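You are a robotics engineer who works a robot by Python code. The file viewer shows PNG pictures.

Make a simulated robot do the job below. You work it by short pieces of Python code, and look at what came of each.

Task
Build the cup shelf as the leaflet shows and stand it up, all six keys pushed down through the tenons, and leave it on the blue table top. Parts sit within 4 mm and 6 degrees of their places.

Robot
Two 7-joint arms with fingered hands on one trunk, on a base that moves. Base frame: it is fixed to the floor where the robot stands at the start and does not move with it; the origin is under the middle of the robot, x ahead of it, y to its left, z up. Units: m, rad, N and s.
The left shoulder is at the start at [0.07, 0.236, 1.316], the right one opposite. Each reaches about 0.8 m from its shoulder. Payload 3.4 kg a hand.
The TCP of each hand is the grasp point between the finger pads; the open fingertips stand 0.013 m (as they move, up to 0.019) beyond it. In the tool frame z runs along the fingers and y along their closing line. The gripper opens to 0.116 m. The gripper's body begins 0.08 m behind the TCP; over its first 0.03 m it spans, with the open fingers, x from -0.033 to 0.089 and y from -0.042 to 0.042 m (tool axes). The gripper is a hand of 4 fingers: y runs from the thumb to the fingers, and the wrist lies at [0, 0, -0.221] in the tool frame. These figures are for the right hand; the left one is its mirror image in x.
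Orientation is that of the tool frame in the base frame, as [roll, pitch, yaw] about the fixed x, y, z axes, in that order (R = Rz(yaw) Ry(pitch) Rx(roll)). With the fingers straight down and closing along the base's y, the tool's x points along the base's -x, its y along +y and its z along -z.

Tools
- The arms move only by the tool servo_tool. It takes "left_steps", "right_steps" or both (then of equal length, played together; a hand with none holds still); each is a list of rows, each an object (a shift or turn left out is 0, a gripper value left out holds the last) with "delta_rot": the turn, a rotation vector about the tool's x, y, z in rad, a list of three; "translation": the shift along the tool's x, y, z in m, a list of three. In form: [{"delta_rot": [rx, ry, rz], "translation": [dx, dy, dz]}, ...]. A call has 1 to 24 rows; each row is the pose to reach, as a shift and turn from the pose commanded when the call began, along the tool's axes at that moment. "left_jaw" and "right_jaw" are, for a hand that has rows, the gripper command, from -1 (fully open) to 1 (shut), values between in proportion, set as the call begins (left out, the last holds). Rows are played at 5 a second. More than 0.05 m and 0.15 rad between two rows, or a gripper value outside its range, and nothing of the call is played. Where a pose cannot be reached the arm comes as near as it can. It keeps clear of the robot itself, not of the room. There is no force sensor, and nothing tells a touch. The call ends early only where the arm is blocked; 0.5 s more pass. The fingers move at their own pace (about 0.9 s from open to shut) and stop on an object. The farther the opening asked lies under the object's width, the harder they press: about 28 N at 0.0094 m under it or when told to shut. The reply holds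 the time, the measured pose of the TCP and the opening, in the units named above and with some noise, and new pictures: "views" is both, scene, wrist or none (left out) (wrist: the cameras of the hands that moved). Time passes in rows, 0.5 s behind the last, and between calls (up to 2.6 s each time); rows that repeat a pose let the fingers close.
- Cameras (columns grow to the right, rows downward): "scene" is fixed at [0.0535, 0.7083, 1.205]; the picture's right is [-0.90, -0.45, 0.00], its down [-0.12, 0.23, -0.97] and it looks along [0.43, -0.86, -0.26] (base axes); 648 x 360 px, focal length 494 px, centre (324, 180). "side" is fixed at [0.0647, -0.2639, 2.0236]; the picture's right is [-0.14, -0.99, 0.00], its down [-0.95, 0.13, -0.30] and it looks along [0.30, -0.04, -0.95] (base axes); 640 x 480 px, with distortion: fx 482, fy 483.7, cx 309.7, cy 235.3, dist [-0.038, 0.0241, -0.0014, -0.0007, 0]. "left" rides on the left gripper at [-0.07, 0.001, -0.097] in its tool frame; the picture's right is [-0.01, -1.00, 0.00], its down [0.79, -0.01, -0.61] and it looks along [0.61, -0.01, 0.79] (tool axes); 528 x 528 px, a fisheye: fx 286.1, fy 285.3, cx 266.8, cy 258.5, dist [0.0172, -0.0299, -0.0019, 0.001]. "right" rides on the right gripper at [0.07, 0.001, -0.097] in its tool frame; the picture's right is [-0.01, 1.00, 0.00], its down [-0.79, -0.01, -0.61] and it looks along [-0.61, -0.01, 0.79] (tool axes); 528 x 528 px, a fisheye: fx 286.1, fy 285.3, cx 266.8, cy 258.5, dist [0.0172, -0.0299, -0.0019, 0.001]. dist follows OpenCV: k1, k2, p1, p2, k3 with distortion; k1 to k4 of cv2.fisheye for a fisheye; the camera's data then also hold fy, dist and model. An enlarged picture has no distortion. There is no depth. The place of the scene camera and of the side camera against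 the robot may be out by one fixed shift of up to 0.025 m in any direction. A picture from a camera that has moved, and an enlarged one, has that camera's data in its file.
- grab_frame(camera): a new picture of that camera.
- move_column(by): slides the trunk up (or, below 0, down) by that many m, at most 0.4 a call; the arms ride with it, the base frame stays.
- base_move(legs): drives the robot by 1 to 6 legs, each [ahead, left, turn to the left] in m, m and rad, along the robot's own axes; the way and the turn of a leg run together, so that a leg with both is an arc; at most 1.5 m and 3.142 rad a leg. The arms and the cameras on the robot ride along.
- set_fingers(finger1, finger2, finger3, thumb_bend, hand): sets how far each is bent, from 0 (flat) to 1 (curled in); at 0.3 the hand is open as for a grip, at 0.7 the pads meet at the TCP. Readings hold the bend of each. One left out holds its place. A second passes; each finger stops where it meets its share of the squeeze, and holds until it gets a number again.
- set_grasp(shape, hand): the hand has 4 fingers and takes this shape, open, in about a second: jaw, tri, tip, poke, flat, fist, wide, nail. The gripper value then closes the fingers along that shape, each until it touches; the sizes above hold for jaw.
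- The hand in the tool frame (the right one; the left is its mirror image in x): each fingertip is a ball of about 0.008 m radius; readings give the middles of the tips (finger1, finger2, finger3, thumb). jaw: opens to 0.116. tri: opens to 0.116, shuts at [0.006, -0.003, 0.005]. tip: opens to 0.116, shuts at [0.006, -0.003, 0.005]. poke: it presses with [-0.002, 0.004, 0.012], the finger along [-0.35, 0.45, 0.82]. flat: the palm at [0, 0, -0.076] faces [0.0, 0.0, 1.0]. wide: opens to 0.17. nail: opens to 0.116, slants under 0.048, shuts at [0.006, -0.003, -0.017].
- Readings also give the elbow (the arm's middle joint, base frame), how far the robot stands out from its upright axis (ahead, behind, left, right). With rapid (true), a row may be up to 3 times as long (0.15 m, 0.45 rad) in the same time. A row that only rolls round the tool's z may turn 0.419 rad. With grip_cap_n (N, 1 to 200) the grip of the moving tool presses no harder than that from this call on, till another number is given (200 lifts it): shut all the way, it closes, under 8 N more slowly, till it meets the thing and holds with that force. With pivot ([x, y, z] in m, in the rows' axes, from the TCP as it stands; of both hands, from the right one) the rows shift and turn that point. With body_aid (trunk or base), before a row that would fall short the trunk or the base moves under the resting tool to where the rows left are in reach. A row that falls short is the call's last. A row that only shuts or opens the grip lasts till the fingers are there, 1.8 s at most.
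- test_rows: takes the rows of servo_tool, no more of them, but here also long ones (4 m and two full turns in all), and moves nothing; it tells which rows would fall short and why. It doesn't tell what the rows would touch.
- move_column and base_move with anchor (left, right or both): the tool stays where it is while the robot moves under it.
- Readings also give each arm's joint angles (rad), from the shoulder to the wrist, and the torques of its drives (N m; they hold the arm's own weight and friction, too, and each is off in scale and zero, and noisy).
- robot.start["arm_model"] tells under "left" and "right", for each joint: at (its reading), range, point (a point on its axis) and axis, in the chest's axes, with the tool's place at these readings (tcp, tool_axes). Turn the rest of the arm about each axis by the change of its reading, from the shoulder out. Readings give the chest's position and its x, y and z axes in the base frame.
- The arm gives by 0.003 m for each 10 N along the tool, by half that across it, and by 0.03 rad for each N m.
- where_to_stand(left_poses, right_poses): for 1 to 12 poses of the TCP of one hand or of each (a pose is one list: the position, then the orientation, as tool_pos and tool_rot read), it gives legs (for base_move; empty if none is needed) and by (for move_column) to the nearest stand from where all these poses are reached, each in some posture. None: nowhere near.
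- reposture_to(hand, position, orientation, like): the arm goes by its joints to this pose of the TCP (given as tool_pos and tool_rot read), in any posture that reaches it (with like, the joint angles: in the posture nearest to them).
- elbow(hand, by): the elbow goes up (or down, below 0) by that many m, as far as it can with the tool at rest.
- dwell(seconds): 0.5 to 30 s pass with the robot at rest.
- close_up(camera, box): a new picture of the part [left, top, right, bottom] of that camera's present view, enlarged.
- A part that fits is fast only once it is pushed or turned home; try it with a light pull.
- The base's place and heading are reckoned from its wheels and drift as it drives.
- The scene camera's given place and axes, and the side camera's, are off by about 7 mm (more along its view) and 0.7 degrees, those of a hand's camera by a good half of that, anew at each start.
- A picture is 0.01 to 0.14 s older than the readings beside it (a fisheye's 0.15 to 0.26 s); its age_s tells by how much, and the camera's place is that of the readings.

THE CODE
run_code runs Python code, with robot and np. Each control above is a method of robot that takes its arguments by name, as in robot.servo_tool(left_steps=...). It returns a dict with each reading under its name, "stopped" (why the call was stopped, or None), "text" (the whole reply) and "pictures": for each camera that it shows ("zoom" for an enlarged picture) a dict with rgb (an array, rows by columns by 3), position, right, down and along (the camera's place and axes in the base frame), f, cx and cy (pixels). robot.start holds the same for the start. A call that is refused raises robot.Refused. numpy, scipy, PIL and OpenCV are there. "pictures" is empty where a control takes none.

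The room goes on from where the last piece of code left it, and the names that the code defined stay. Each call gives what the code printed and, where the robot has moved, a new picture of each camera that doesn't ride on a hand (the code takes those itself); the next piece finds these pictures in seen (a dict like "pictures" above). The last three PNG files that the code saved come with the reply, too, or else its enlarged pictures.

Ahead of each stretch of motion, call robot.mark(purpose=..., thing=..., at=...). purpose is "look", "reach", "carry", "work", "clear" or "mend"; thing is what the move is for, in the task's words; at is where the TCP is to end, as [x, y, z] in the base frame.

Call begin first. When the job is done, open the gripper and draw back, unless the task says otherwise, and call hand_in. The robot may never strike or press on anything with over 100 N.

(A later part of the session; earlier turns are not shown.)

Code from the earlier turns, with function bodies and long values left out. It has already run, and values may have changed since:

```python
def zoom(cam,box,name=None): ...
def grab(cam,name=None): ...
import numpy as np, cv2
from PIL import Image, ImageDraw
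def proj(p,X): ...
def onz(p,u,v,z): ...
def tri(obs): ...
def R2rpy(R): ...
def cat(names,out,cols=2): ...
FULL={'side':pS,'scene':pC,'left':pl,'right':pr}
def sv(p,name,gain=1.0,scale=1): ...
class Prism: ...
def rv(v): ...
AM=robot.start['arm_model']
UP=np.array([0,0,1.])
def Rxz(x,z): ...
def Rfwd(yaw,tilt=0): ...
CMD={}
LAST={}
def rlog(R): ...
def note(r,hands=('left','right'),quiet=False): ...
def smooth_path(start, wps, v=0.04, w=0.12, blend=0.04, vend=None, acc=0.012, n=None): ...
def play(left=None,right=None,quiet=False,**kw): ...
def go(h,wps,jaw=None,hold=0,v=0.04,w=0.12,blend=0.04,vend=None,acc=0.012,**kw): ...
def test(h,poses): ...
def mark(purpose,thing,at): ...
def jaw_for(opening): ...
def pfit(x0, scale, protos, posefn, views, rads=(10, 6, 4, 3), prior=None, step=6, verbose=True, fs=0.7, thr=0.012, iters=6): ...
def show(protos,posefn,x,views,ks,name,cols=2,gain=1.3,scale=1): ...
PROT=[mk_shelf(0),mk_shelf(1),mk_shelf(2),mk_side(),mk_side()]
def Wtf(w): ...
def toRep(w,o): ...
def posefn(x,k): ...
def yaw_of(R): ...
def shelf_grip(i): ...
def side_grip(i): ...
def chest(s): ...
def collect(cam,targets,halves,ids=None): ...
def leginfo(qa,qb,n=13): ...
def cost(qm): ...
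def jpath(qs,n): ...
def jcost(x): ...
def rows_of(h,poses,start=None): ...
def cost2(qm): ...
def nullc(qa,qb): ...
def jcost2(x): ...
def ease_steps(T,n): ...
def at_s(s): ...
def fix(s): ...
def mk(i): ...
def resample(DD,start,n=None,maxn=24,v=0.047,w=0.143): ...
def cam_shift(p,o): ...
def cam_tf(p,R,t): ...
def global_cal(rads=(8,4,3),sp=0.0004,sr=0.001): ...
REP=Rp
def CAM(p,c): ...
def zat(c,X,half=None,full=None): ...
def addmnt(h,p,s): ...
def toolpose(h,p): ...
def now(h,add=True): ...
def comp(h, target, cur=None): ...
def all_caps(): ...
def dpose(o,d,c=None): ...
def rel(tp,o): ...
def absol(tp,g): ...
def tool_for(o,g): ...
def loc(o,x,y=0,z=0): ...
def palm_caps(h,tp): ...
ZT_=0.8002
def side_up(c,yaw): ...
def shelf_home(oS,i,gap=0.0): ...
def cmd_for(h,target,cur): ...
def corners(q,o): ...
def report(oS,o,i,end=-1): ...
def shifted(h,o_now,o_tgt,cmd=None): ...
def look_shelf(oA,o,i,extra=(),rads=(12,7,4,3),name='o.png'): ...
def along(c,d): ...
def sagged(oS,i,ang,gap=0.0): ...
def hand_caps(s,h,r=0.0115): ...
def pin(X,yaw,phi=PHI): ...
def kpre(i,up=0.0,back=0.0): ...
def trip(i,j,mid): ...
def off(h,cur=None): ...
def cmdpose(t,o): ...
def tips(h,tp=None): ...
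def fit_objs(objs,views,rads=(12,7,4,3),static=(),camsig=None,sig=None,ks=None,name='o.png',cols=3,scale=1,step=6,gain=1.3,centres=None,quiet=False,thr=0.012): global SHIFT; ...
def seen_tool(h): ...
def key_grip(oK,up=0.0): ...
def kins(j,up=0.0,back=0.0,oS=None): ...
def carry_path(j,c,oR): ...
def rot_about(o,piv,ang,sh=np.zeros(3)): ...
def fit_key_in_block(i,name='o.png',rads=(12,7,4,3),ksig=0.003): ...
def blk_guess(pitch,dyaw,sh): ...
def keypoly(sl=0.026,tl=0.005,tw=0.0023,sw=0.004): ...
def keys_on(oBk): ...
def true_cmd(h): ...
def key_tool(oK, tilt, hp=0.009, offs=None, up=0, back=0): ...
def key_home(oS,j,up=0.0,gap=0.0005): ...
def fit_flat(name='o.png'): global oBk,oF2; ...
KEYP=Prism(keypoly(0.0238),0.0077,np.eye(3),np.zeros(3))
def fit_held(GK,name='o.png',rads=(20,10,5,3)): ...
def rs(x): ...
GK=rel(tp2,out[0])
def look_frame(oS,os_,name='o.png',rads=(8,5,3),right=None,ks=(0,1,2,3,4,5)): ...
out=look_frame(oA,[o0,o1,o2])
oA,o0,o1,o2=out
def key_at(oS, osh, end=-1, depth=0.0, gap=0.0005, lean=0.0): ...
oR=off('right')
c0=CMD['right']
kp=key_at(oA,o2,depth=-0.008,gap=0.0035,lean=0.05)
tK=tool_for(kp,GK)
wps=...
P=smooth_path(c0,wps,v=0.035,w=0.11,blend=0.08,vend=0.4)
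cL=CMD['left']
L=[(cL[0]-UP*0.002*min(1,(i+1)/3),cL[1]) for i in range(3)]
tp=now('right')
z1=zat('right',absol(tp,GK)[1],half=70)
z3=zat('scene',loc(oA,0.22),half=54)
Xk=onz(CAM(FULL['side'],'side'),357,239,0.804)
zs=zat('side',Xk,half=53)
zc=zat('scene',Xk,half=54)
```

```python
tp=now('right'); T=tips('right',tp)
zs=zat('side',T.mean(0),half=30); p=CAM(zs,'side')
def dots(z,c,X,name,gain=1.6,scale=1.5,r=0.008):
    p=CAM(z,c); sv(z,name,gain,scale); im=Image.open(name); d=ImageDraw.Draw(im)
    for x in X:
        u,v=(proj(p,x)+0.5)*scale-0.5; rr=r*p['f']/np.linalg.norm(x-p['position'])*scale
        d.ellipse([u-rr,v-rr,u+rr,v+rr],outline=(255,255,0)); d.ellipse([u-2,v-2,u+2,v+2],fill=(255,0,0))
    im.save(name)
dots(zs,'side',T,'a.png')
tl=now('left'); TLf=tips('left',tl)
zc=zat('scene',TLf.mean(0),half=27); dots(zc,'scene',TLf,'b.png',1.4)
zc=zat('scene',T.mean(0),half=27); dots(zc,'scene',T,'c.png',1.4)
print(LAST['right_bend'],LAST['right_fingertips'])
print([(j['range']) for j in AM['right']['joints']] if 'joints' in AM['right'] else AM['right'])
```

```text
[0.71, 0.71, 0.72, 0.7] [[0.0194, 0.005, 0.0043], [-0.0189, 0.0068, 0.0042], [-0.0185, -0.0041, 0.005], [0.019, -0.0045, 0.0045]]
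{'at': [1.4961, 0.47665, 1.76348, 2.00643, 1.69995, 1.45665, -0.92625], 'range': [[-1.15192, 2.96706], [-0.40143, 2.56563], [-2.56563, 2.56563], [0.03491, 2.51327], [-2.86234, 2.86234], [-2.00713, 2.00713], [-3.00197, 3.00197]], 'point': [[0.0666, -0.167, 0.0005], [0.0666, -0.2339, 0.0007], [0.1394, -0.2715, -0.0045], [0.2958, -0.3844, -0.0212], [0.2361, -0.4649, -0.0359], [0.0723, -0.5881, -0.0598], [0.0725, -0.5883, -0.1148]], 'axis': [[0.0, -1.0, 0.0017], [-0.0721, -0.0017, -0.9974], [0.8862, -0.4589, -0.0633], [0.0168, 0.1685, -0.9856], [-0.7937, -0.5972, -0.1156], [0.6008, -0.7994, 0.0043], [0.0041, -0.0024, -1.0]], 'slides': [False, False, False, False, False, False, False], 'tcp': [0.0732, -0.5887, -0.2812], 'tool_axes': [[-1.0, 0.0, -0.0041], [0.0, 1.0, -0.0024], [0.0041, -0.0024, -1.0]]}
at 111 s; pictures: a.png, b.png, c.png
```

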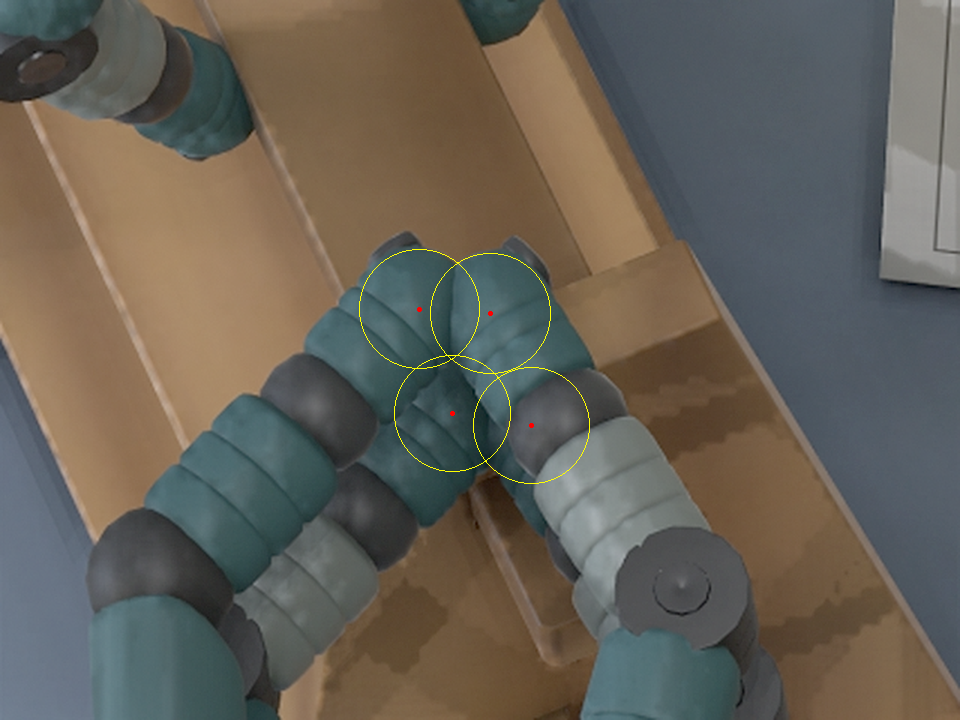

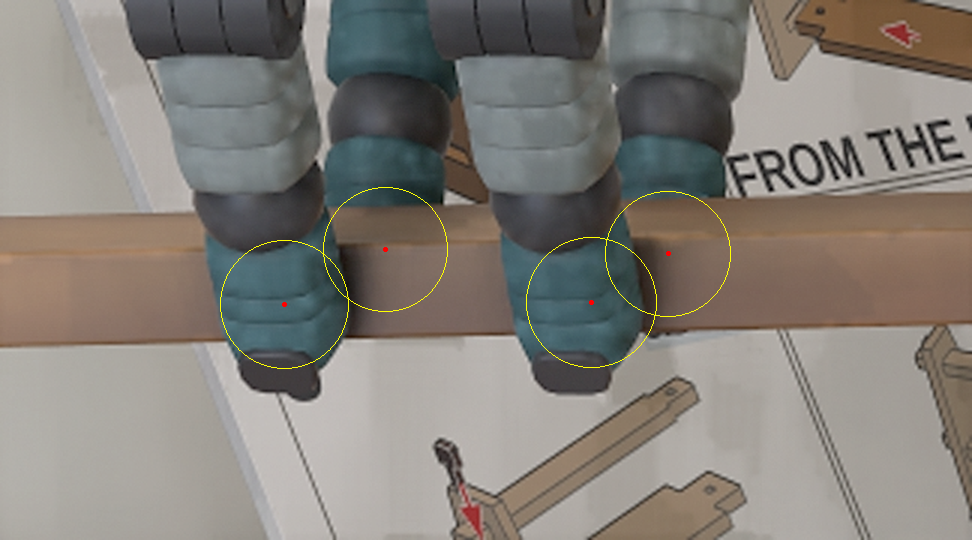

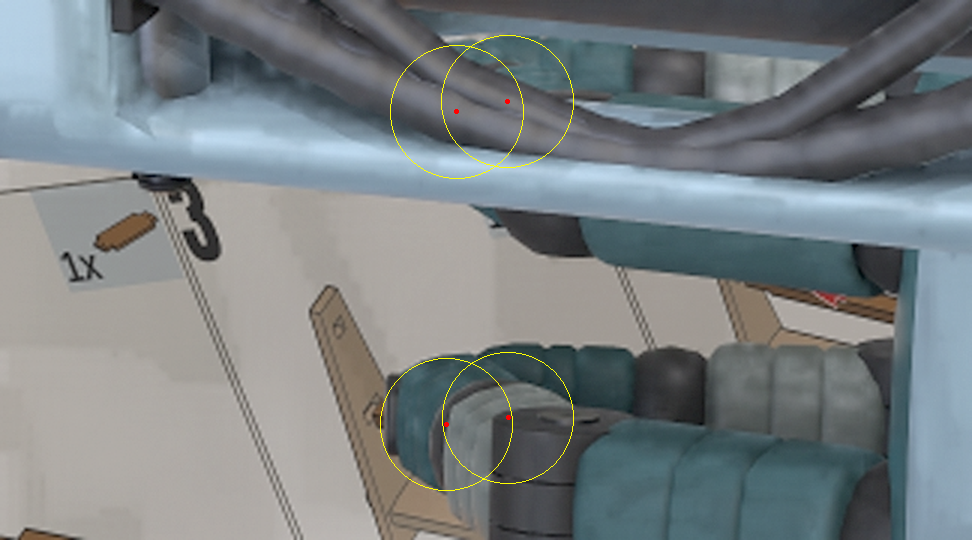

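```python
p=CAM(FULL['side'],'side')
zs=zat('side',Xk,half=53); pz=CAM(zs,'side')
a=onz(pz,357/1.3,299/1.3,ZT_+0.0077); b=onz(pz,478/1.3,316/1.3,ZT_+0.0077); u=(b-a)/np.linalg.norm(b-a)
oF=(np.c_[np.cross(u,-UP),u,-UP],a+u*0.0238-UP*0.00385)
vs=[('side',zs),('scene',zat('scene',Xk,half=54))]
oF,=fit_objs([(KEYP,oF)],vs,rads=(10,6,4,3),camsig=0.0002,gain=1.5,step=3,name='o.png',sig=[np.array([0.002,0.002,0.1,0.003,0.003,0.0003])])
print(oF,np.arctan2(oF[0][1,1],oF[0][0,1]))
mark('mend','dropped key',oF[1]+UP*0.03)
r=robot.set_grasp(shape='nail',hand='right'); note(r,('right',)); print(r['right_fingertips'],r['right_bend'],r['right_shape'])
tp=now('right'); T=tips('right',tp); zs=zat('side',T.mean(0),half=53); dots(zs,'side',T,'a.png')
```

```text
fit [89 0.34][100 0.32] inl 0.99
cams {'side': [0.0, 0.0, 0.0], 'scene': [-0.0, -0.0, 0.0]}
obj 0 moved [  0.1   0.1 -13.3   0.2   0.   -0. ] sd [ 2.   2.  10.   0.2  0.2  0.2]
(array([[ 0.9517, -0.3069, -0.0001],
       [-0.3069, -0.9517,  0.0001],
       [-0.0002, -0.0001, -1.    ]]), array([ 0.4168, -0.4445,  0.804 ])) -1.8827690641323724
t=111.9 right p=[ 0.5076 -0.2427  1.0671] open=0.1146 err_mm=[0.6 0.5 0.4] err_mrad=[2. 4. 2.] q= [ 0.85 -0.12 -1.42  1.83 -0.7  -1.48  2.77]
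[[0.0188, 0.0598, 0.0061], [-0.0189, 0.0618, 0.007], [-0.0192, -0.0596, 0.0068], [0.0195, -0.0619, 0.0055]] [0.34, 0.34, 0.34, 0.3] nail
at 112 s; pictures: scene, side, o.png, a.png
```

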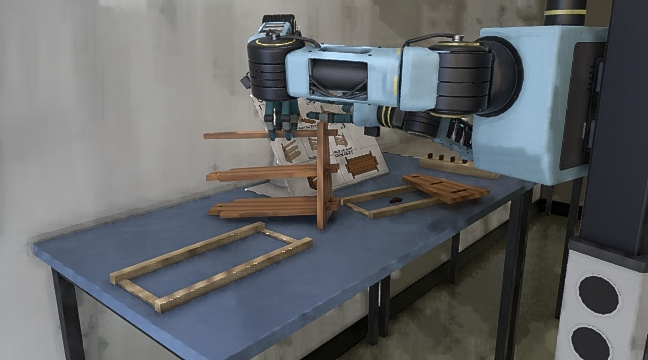

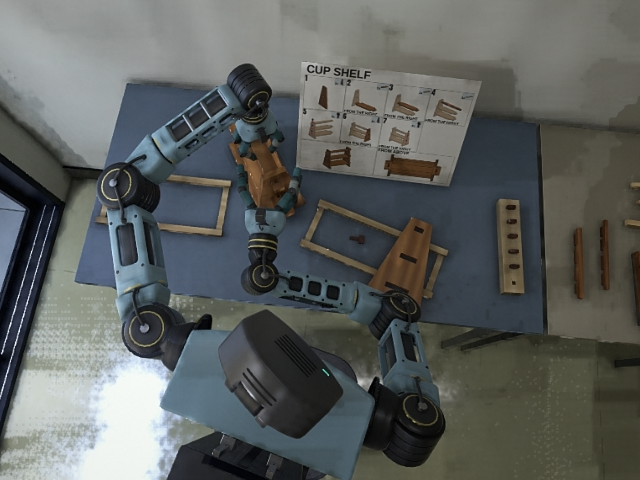

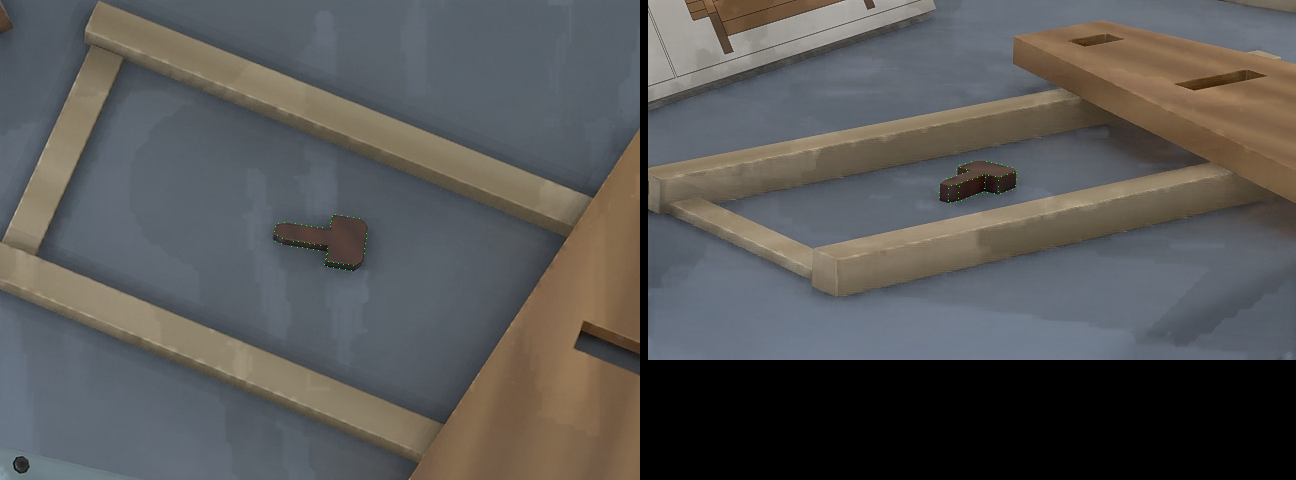

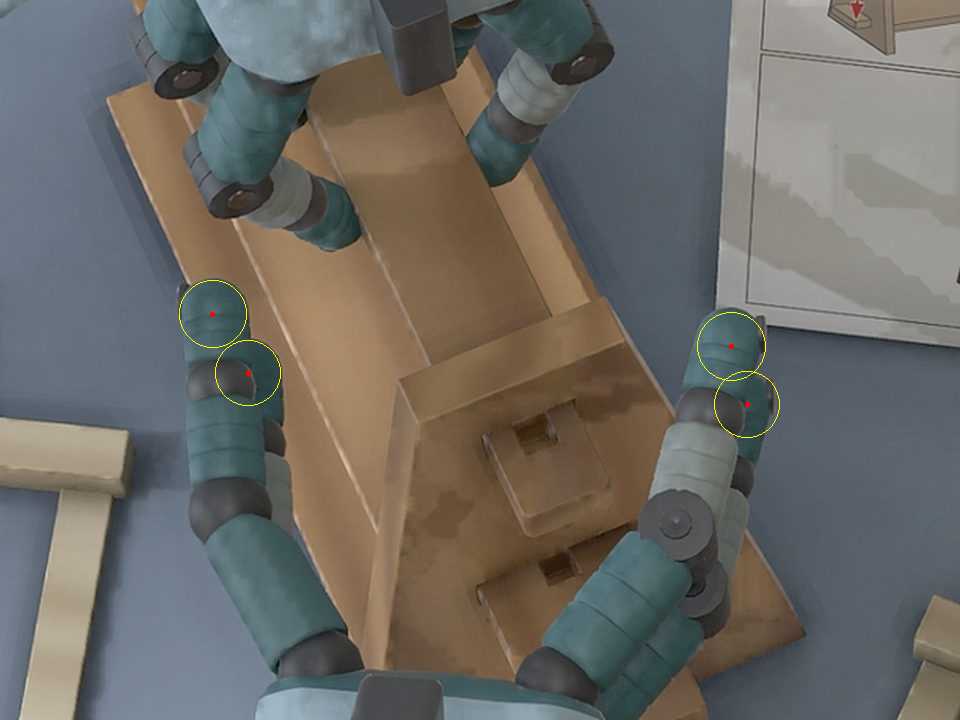

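```python
u=oF[0][:,1].copy(); u[2]=0; u/=np.linalg.norm(u)
RF=Rxz(-u,-UP); HPK=0.007
def flat_tool(oF,ztcp):
    u=oF[0][:,1].copy(); u[2]=0; u/=np.linalg.norm(u); R=Rxz(-u,-UP); p=oF[1]+u*HPK-R[:,0]*0.019; p[2]=ztcp; return p,R
hov=flat_tool(oF,ZT_+0.028)
c0=CMD['right']; dR=rlog(hov[1]@c0[1].T); print(np.linalg.norm(dR))
wps=[(c0[0]+np.array([-0.06,-0.03,-0.005]),rv(dR*0.2)@c0[1]),(hov[0]+np.array([0,0.02,0.07]),rv(dR*0.88)@c0[1]),hov]
P=smooth_path(c0,wps,v=0.036,w=0.125,blend=0.06,vend=0.4); print(len(P)); r=test('right',P[:24])
if 'every row is in reach' in r['text'] and len(P)<=24:
    mark('mend','dropped key',hov[0])
    r=play(right=P+[P[-1]]*min(1,24-len(P)),right_jaw=jaw_for(0.020),grip_cap_n=200); print(r['right_fingertips'],r['right_bend'])
    tp=now('right'); T=tips('right',tp); zc=zat('scene',T.mean(0),half=40); dots(zc,'scene',T,'a.png',1.4)
    z1=zat('right',T[[0,3]].mean(0),half=110); dots(z1,'right',T,'b.png',1.4)
```

```text
2.071861987028826
21
every row is in reach
right fingertips at the last pose, as now bent (base frame): [[0.472, -0.47, 0.822], [0.461, -0.506, 0.823], [0.346, -0.469, 0.822], [0.356, -0.433, 0.823]]
t=116.6 right p=[ 0.4084 -0.4695  0.8289] open=0.0202 err_mm=[-0.4 -0.2  0.7] err_mrad=[-3. -1. -3.] q= [ 1.09  0.43 -1.25  1.59  1.13 -1.68  0.88]
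[[0.0194, 0.0171, -0.0182], [-0.0188, 0.0182, -0.0188], [-0.019, -0.0188, -0.019], [0.0189, -0.018, -0.0174]] [0.69, 0.68, 0.68, 0.48]
at 117 s; pictures: scene, side, a.png, b.png
```

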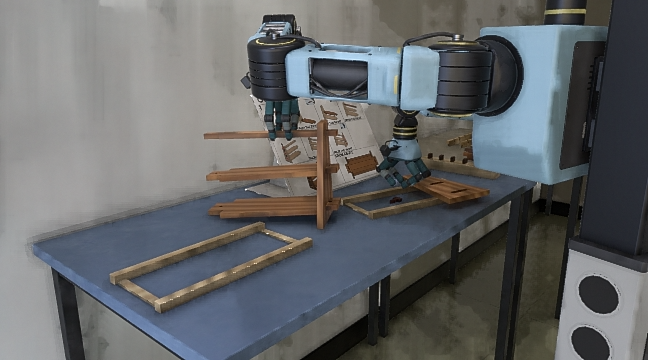

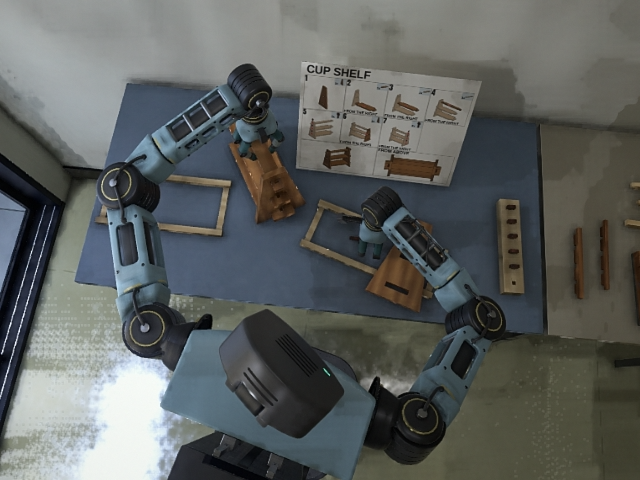

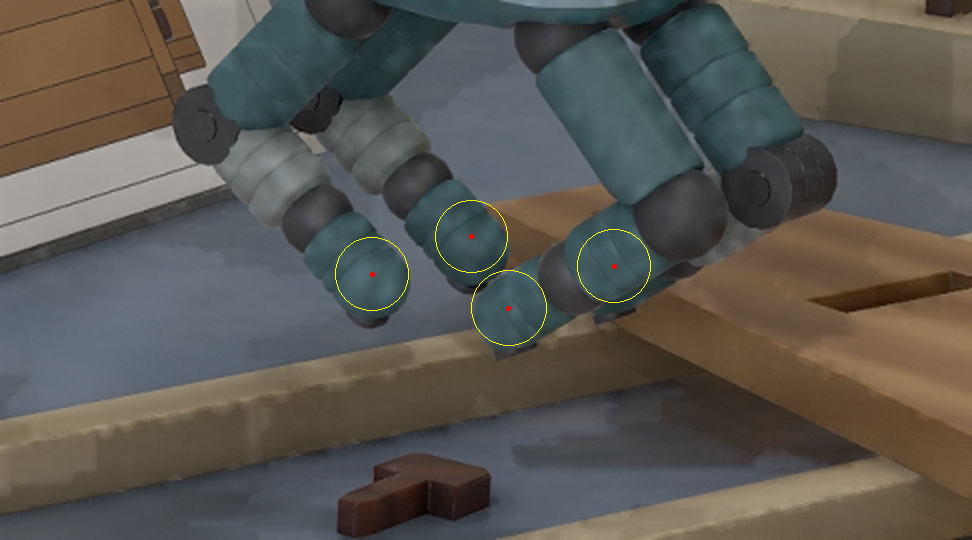

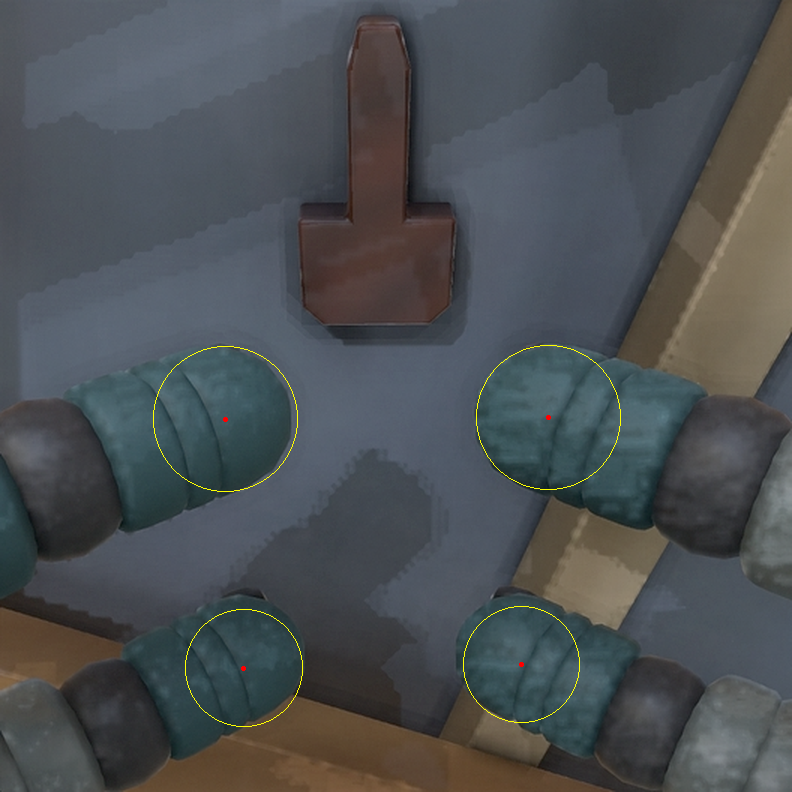

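```python
tp=now('right'); T=tips('right',tp)
vs=[('right',zat('right',oF[1],half=60)),('scene',zat('scene',oF[1],half=54))]
oF,=fit_objs([(KEYP,oF)],vs,rads=(14,8,4,3),camsig=0.0005,gain=1.5,step=3,name=None,sig=[np.array([0.002,0.002,0.1,0.003,0.003,0.0002])])
tps=seen_tool('right'); print('tips in key frame',np.round((tips('right',tps)-oF[1])@oF[0]*1000,1).tolist(), 'seen-cmd',np.round((tps[0]-CMD['right'][0])*1000,1),np.round(rlog(tps[1]@CMD['right'][1].T)*1000,1))
def w(u,v,z=0.816): return onz(pz,u/1.3,v/1.3,z)
near=[w(8,316),w(578,552)]; far=[w(130,3),w(770,258)]
print(near,far)
print('side B',np.round(corners(PROT[4],REP[4])[:4],3))
sv(FULL['right'],'r.png',1.3,1.6)
zs=zoom('side',[290,190,400,272]); sv(zs,'s.png',1.4,1.5)
```

```text
fit [337 0.45][99 0.38] inl 0.88
cams {'right': [-0.4, -0.1, -0.6], 'scene': [0.1, 0.0, 0.0]}
obj 0 moved [-0.3 -0.3 -1.9  0.  -0.   0. ] sd [1.9 1.9 2.  0.3 0.6 0.2]
tips in key frame [[17.6, 7.8, -43.0], [18.7, 46.0, -43.7], [-18.3, 46.2, -43.9], [-17.5, 8.3, -42.2]] seen-cmd [ 0.1 -1.4  0.7] [-3.3  0.5 -1.5]
[array([ 0.4328, -0.3051,  0.816 ]), array([ 0.3252, -0.4765,  0.816 ])] [array([ 0.5371, -0.3628,  0.816 ]), array([ 0.4144, -0.5595,  0.816 ])]
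side B [[ 0.202 -0.555  0.83 ]
 [ 0.417 -0.637  0.83 ]
 [ 0.447 -0.59   0.83 ]
 [ 0.279 -0.433  0.83 ]]
at 117 s; pictures: r.png, s.png
```

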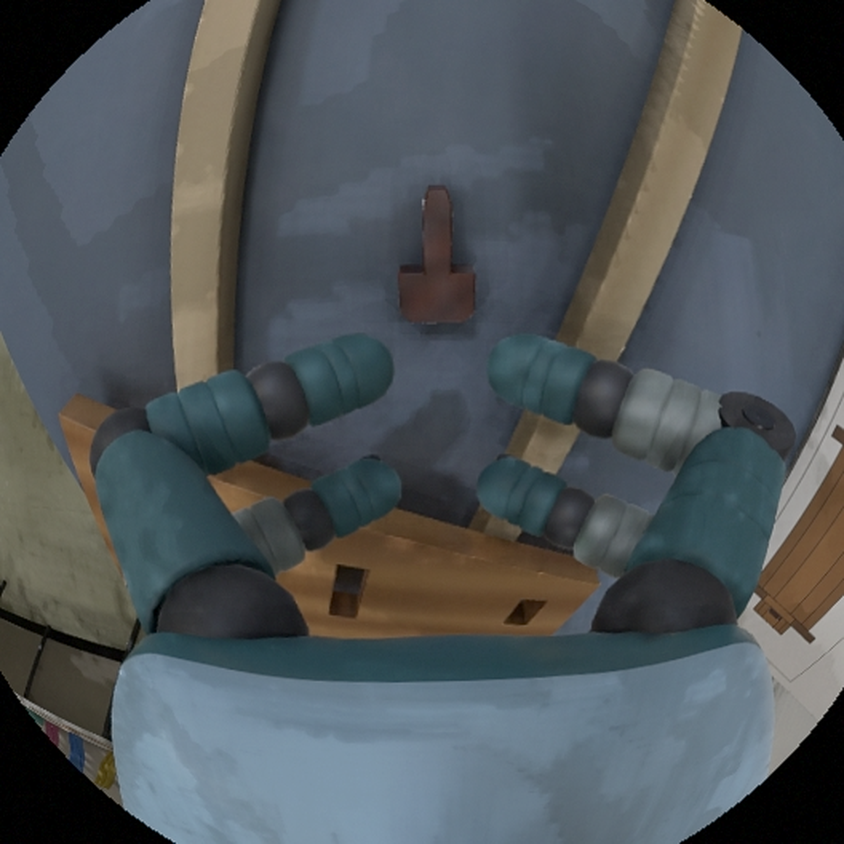

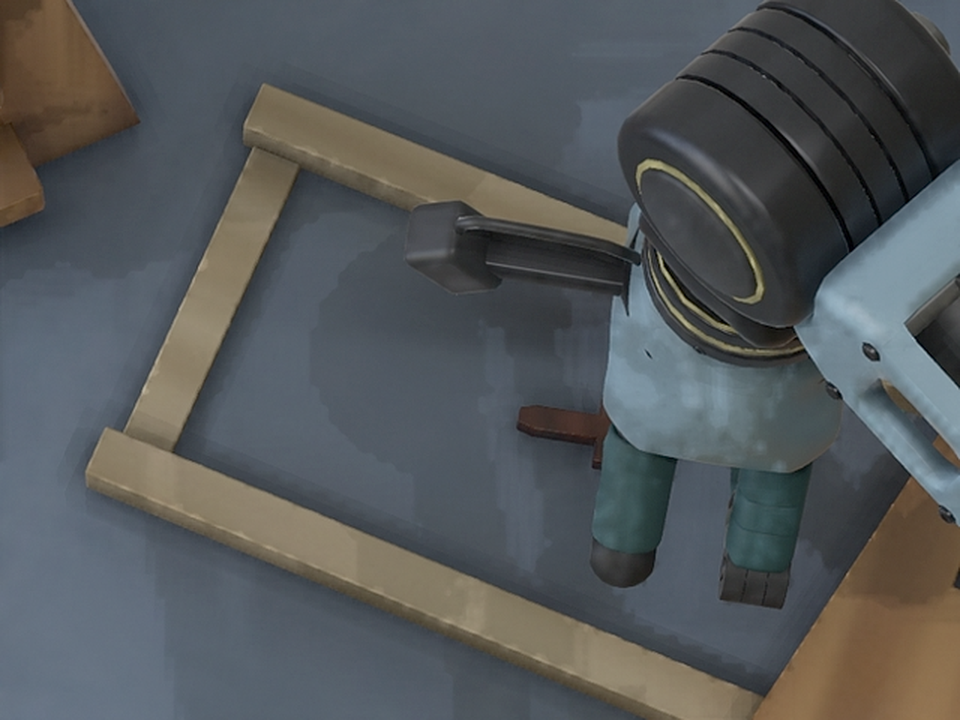

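```python
pc_=CAM(zc,'scene'); pr_=CAM(z1,'right')
for nm,(a,b) in dict(f1=((317,218),(722,475)),th=((575,275),(58,478)),f2=((416,185),(655,712))).items():
    X,e=tri([(pc_,a[0]/1.5,a[1]/1.5),(pr_,b[0]/1.5,b[1]/1.5)]); print(nm,np.round((X-tp[0])@tp[1]*1000,1),np.round(e*1000,1))
def railpose(a,b,side):
    d=(a-b)/np.linalg.norm(a-b); n=np.cross(UP,d); return np.c_[d,n,UP],(a+b)/2+n*side*0.0075-UP*0.008
def railproto(W): return Prism([np.array([[-0.095,-W/2],[0.095,-W/2],[0.095,W/2],[-0.095,W/2]])],0.016,np.eye(3),np.zeros(3))
RN,RFa=railpose(*near,1),railpose(*far,1)
zs2=zoom('side',[290,190,400,272])
for W in (0.014,0.016):
    o_=fit_objs([(railproto(W),RN),(railproto(W),RFa)],[('right',FULL['right']),('side',zs2),('scene',zat('scene',oF[1],half=54))],rads=(6,4,3),camsig=0.0003,step=5,name='o.png',sig=[np.array([0.0005,0.0005,0.03,0.002,0.002,0.0003])]*2,quiet=True)
    for o in o_:
        a=(loc(o,0.05)-oF[1])@oF[0]; b=(loc(o,-0.05)-oF[1])@oF[0]; print(W,[round(1000*(a[0]+(y-a[1])*(b[0]-a[0])/(b[1]-a[1])),1) for y in (0.007,0.045)],np.round(o[1],4),np.arctan2(o[0][1,0],o[0][0,0]))
```

```text
f1 [ 18.   33.2 -27.4] [0.1 0.1]
th [ 18.2 -33.7 -27.5] [0. 0.]
f2 [-18.4  33.4 -27.6] [0.3 0.3]
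fit [245 1.00][311 1.09][424 0.52] inl 0.65
cams {'right': [-0.5, 0.3, 0.8], 'side': [0.1, -0.1, 0.0], 'scene': [-0.0, 0.0, -0.1]}
0.014 [np.float64(-72.6), np.float64(-82.1)] [ 0.3716 -0.3873  0.8078] 1.011379895429018
0.014 [np.float64(50.6), np.float64(41.1)] [ 0.4695 -0.4561  0.8081] 1.011099895948
fit [242 0.52][313 0.47][429 0.55] inl 0.91
cams {'right': [0.0, -0.0, 0.2], 'side': [-0.0, 0.0, 0.0], 'scene': [0.0, -0.0, 0.1]}
0.016 [np.float64(-72.3), np.float64(-81.8)] [ 0.3731 -0.3854  0.8078] 1.0116541272262227
0.016 [np.float64(51.6), np.float64(42.2)] [ 0.4693 -0.4582  0.8078] 1.0150551331263957
at 117 s; pictures: o.png
```

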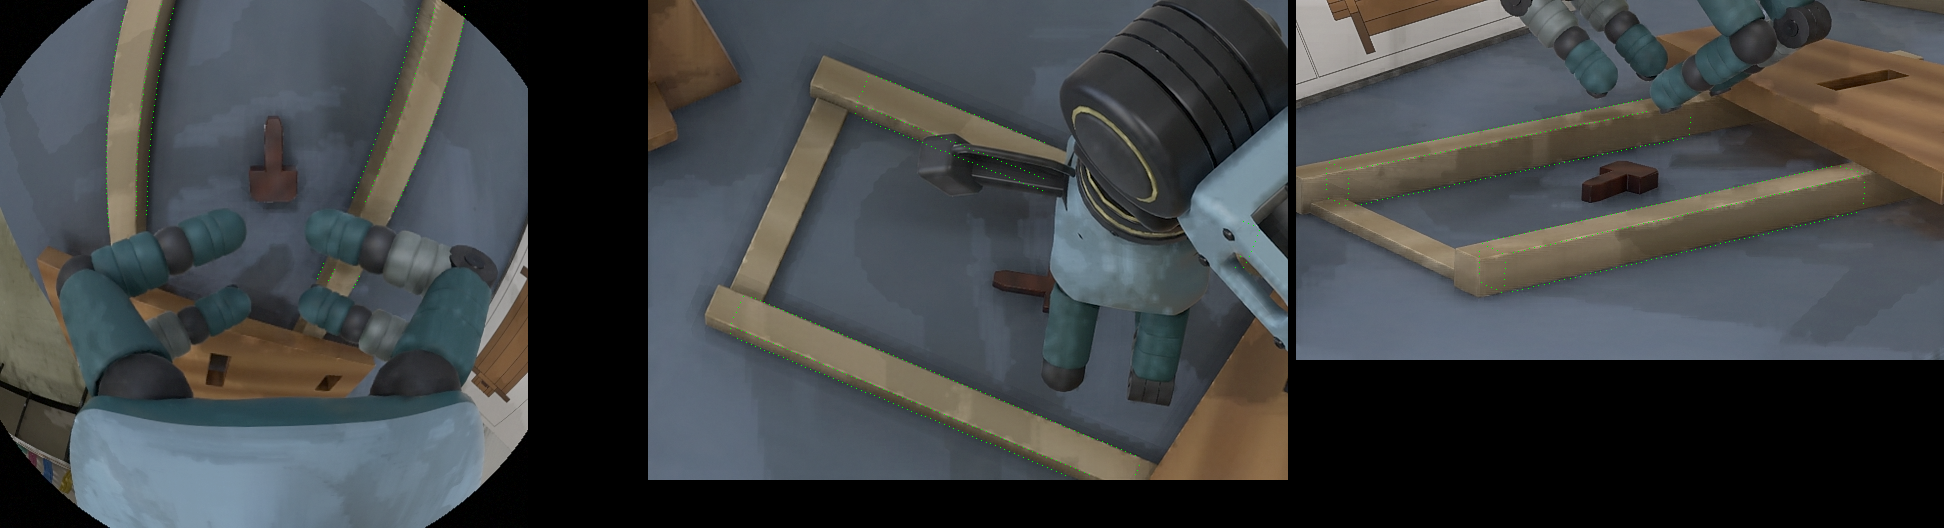

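```python
RN,RFa=o_
oR=(CMD['right'][0]-tps[0],tps[1].T@CMD['right'][1])
def lie_tool(oF,px,hp,hball,dx=0.0,zt=-0.0183):
    u=oF[0][:,1].copy(); u[2]=0; u/=np.linalg.norm(u); R=Rxz(-u,-UP); X=np.cross(u,-UP)
    c=oF[1]+u*hp+X*dx; c[2]=oF[1][2]-0.00385+hball
    return c-R@np.array([px,0,zt]),R
oF=(oF[0],np.r_[oF[1][:2],ZT_+0.00385])
t1=lie_tool(oF,-0.019,0.006,0.0118,-0.0008); c1=cmdpose(t1,oR)
mark('mend','dropped key',t1[0])
r=go('right',[(c1[0]+UP*0.016,c1[1]),c1],jaw=jaw_for(0.0235),v=0.014,acc=0.005,blend=0.012,vend=0.4,hold=1); print(r['right_fingertips'])
def look_lying(oF,name='o.png',free=False,half=70):
    tp=now('right'); T=tips('right',tp)
    vs=[('right',zat('right',oF[1],half=half)),('scene',zat('scene',oF[1],half=54)),('side',zat('side',oF[1],half=53)),('right',FULL['right'])]
    sg=np.array([0.1,0.1,0.1,0.003,0.003,0.003]) if free else np.array([0.002,0.002,0.1,0.003,0.003,0.0002])
    o=fit_objs([(KEYP,oF),(railproto(0.016),RFa),(railproto(0.016),RN)],vs,rads=(10,6,4,3),camsig=0.0005,gain=1.5,step=4,name=name,ks=[0,1],cols=2,scale=1.4,quiet=True,sig=[sg]+[np.array([0.0005,0.0005,0.005,0.0005,0.0005,0.0002])]*2)[0]
    tps=seen_tool('right'); print('tips in key frame',np.round((tips('right',tps)-o[1])@o[0]*1000,1).tolist(), 'seen-cmd',np.round((tps[0]-CMD['right'][0])*1000,1),np.round(rlog(tps[1]@CMD['right'][1].T)*1000,1),'key',np.round(o[1],4))
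    return o,tps
oF,tps=look_lying(oF)
```

```text
t=118.6 right p=[ 0.4194 -0.4309  0.7944] open=0.0243 err_mm=[-0.6 -0.4  1.4] err_mrad=[ 4. -1. -1.] q= [ 1.06  0.32 -1.32  1.5   1.09 -1.6   0.92]
[[0.0189, 0.0196, -0.0181], [-0.0191, 0.0201, -0.0181], [-0.0179, -0.0199, -0.0169], [0.0184, -0.0204, -0.0178]]
fit [183 0.53][444 0.65][366 0.61][337 0.73] inl 0.88
cams {'right': [0.0, -0.6, -0.1], 'scene': [0.1, 0.0, 0.1], 'side': [-0.1, 0.1, -0.0]}
tips in key frame [[19.2, -31.3, -8.8], [19.7, 6.7, -8.5], [-20.3, 5.5, -7.5], [-20.8, -30.8, -8.7]] seen-cmd [ 0.3 -1.8  1.7] [ 4.7  1.9 -2.5] key [ 0.4169 -0.4443  0.8041]
at 119 s; pictures: scene, side, o.png
```

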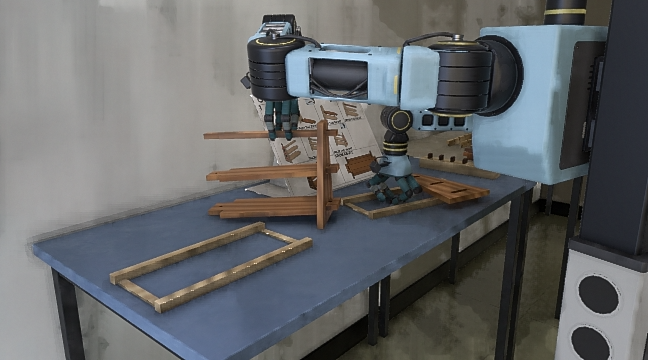

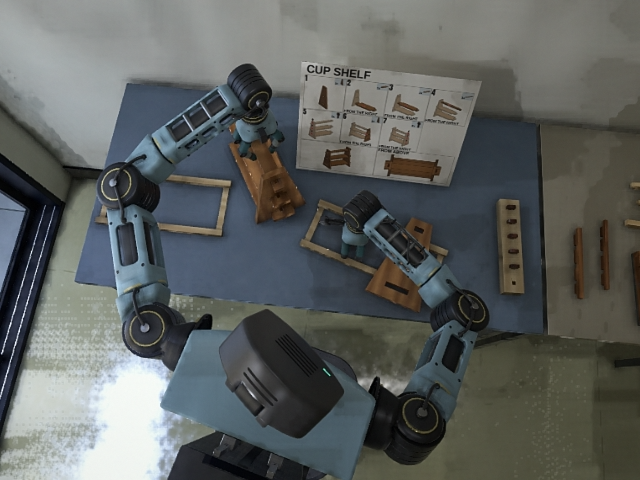

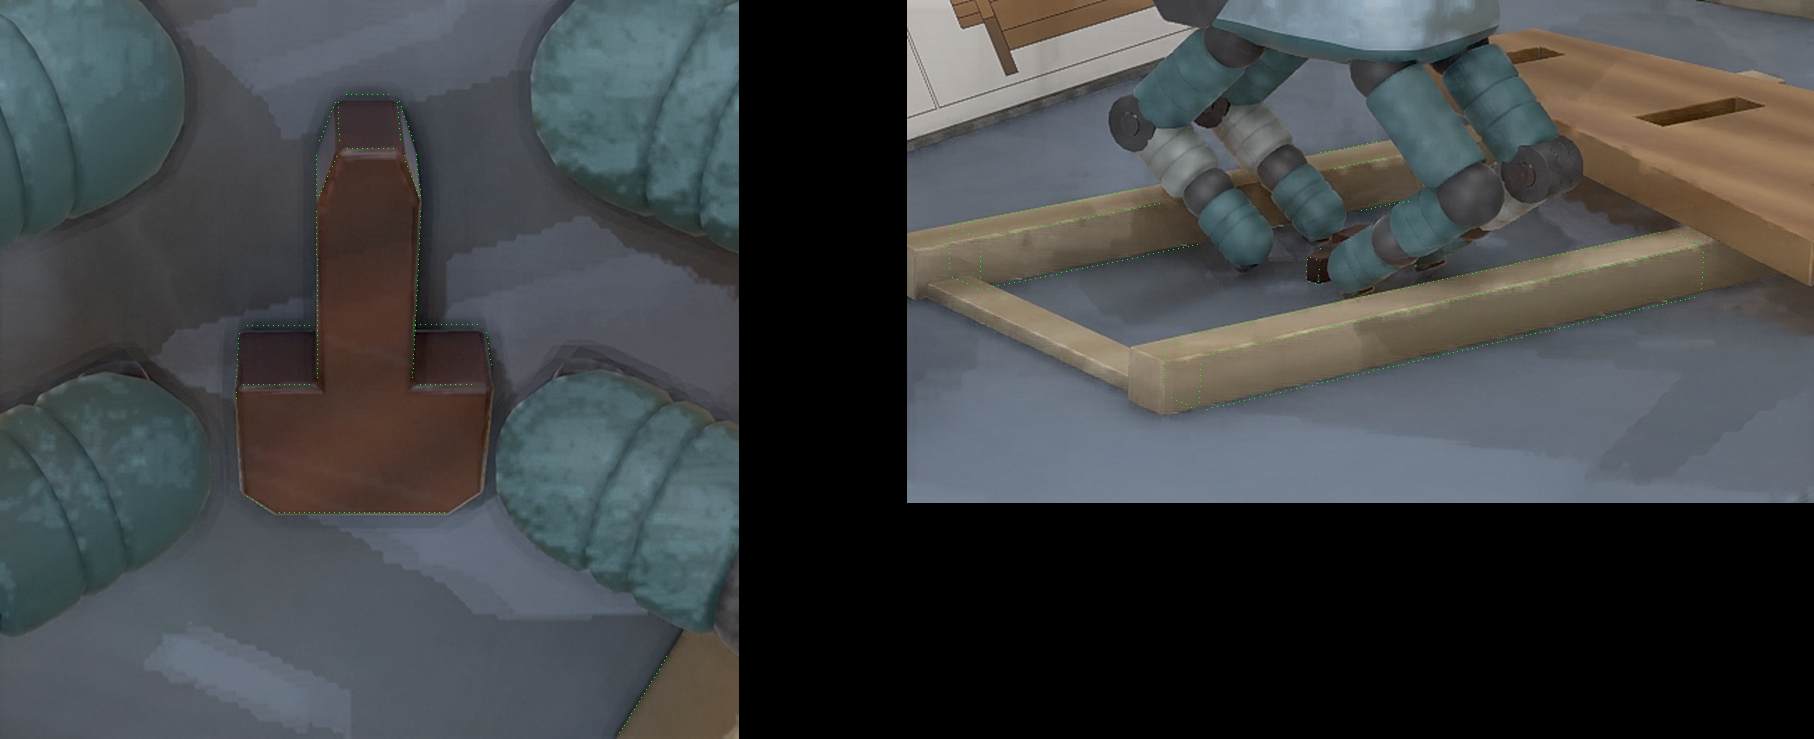

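```python
c=CMD['right']; c2=(c[0]-UP*0.0035-oF[0][:,0]*0.0006,c[1])
mark('mend','dropped key',c2[0])
r=play(right=[(0.4*c[0]+0.6*c2[0],c[1]),c2]); print(r['right_fingertips'],r['right_joint torques'])
r=play(right=[c2],right_jaw=jaw_for(0.0175)); print(r['right_fingertips'],r['right_joint torques'])
oF1,tps=look_lying(oF,free=True)
print(rlog(oF1[0]@oF[0].T))
```

```text
t=119.1 right p=[ 0.4195 -0.431   0.7923] open=0.0240 err_mm=[ 0.1 -0.6  2.8] err_mrad=[ 4. -1. -1.] q= [ 1.06  0.32 -1.32  1.5   1.09 -1.6   0.92]
[[0.0189, 0.0196, -0.0181], [-0.0191, 0.0201, -0.0181], [-0.0188, -0.0205, -0.0177], [0.0184, -0.0204, -0.0178]] [10.1, 0.0, 4.26, 2.31, -0.03, 0.05, 0.01]
t=120.3 right p=[ 0.4194 -0.4317  0.7921] open=0.0180 err_mm=[-0.  -1.3  2.6] err_mrad=[ 1.  1. -3.] q= [ 1.06  0.32 -1.32  1.5   1.09 -1.6   0.92]
[[0.0183, 0.015, -0.0185], [-0.0188, 0.0178, -0.017], [-0.0192, -0.017, -0.0174], [0.019, -0.017, -0.0182]] [10.14, -1.32, 3.86, 2.06, 0.26, 0.07, 0.01]
fit [149 0.54][419 0.71][373 0.59][333 0.98] inl 0.84
cams {'right': [0.6, -0.6, 0.5], 'scene': [-0.1, -0.0, 0.1], 'side': [-0.1, 0.1, -0.0]}
tips in key frame [[13.6, -32.0, -7.2], [17.7, 4.9, -4.8], [-17.1, 6.5, -5.2], [-18.4, -31.6, -6.9]] seen-cmd [-0.9 -2.9  1.8] [ 0.7 -1.  -2.5] key [ 0.4146 -0.4461  0.8033]
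[-0.0172  0.0061 -0.0343]
at 120 s; pictures: scene, side, o.png
```

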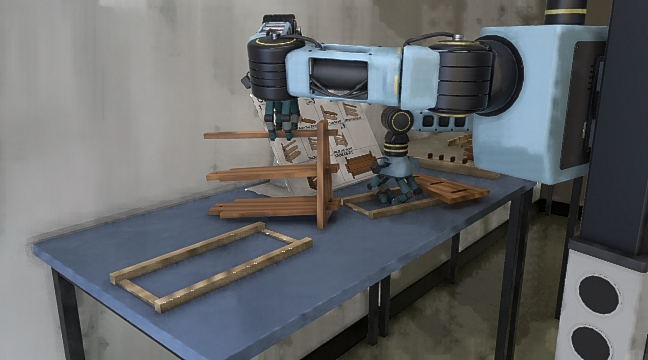

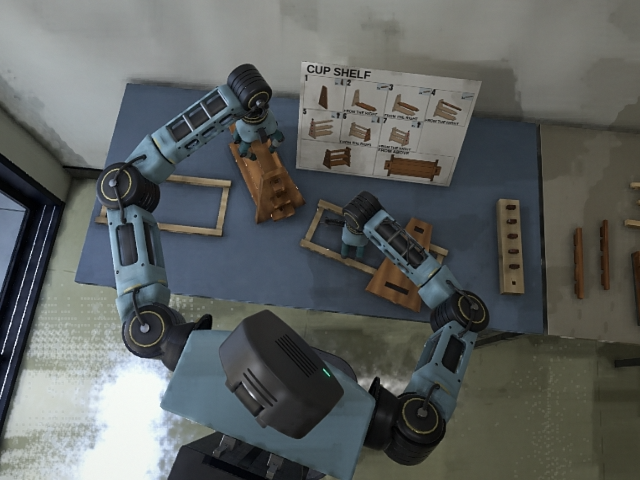

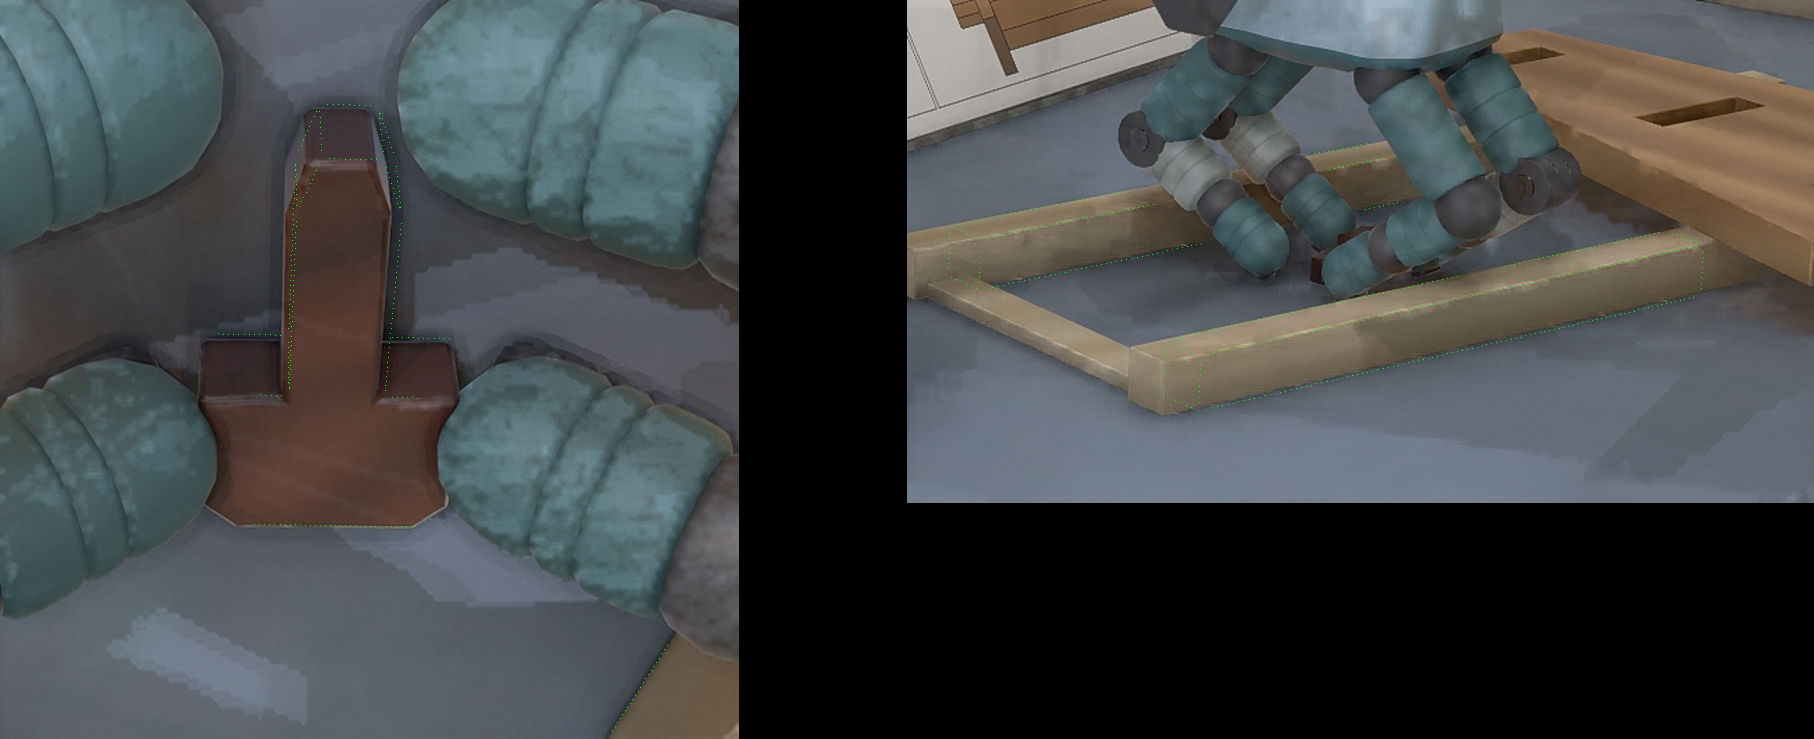

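```python
def fit_in_hand(g,name='o.png',rads=(14,8,5,3),half=60,sig=None,pin=None):
    tp=now('right'); oK=absol(tp,g); vs=[('right',zat('right',loc(oK,0,-0.004),half=half))]
    oK,=fit_objs([(KEYP,oK)],vs,rads=rads,camsig=1e-5,gain=1.8,step=4,name=name,sig=[np.array([0.1]*3+[0.003]*3) if sig is None else sig],scale=1.3,quiet=True)
    g2=rel(tp,oK); print('tips in key frame',np.round((tips('right',tp)-oK[1])@oK[0]*1000,1).tolist(),'turned',np.round(g[0].T@rlog(g2[0]@g[0].T),3),'moved',np.round(g[0].T@(g2[1]-g[1])*1000,1)); return g2
tp=now('right'); g=rel(tp,oF); g=(g[0],np.array([g[1][0]-0.0005,0.0,g[1][2]]))
GK=fit_in_hand(g,name='a.png',sig=np.array([0.02,0.02,0.05,0.003,0.003,0.001])); print(GK)
d=-RFa[0][:,0]; s_=(oF[1]-RFa[1])@d
oRail=(np.c_[np.cross(d,-UP),d,-UP],np.r_[(RFa[1]+d*(s_-0.012))[:2],ZT_+0.016+0.00385])
t2=tool_for((oRail[0],oRail[1]+UP*0.006),GK); c3=cmdpose(t2,oR); c=CMD['right']
mark('mend','dropped key',t2[0])
r=go('right',[(np.r_[c[0][:2],c3[0][2]+0.001],c[1]),c3],v=0.016,acc=0.004,w=0.07,blend=0.008,vend=0.6,hold=1); print(r['right_fingertips'])
GK=fit_in_hand(GK,name='b.png')
zc=zat('scene',oRail[1],half=40); sv(zc,'c.png',1.4,1.3)
```

```text
fit [197 0.29] inl 0.9
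cams {'right': [0.0, 0.0, 0.0]}
tips in key frame [[14.8, -30.7, -5.4], [18.4, 6.3, -3.6], [-16.4, 7.5, -4.1], [-17.2, -30.7, -5.2]] turned [-0.002  0.003  0.022] moved [-0.4  0.2  0.1]
(array([[-0.0223, -0.9997, -0.0072],
       [ 0.9997, -0.0223,  0.0027],
       [-0.0029, -0.0071,  1.    ]]), array([-0.0121, -0.0004, -0.0133]))
t=122.9 right p=[ 0.4743 -0.4508  0.813 ] open=0.0179 err_mm=[ 0.6 -1.   0.8] err_mrad=[3. 1. 4.] q= [ 1.13  0.17 -1.25  1.19  1.09 -1.61  0.96]
[[0.0193, 0.0163, -0.0173], [-0.0189, 0.0162, -0.0182], [-0.0192, -0.017, -0.0174], [0.0193, -0.0166, -0.0166]]
fit [224 0.71] inl 0.74
cams {'right': [0.0, 0.0, 0.0]}
tips in key frame [[16.2, -33.5, -8.6], [16.8, 4.7, -8.0], [-16.4, 5.5, -7.6], [-16.7, -33.0, -8.4]] turned [-0.033  0.012 -0.005] moved [0.1 2.2 3.5]
at 123 s; pictures: scene, side, a.png, b.png, c.png
```

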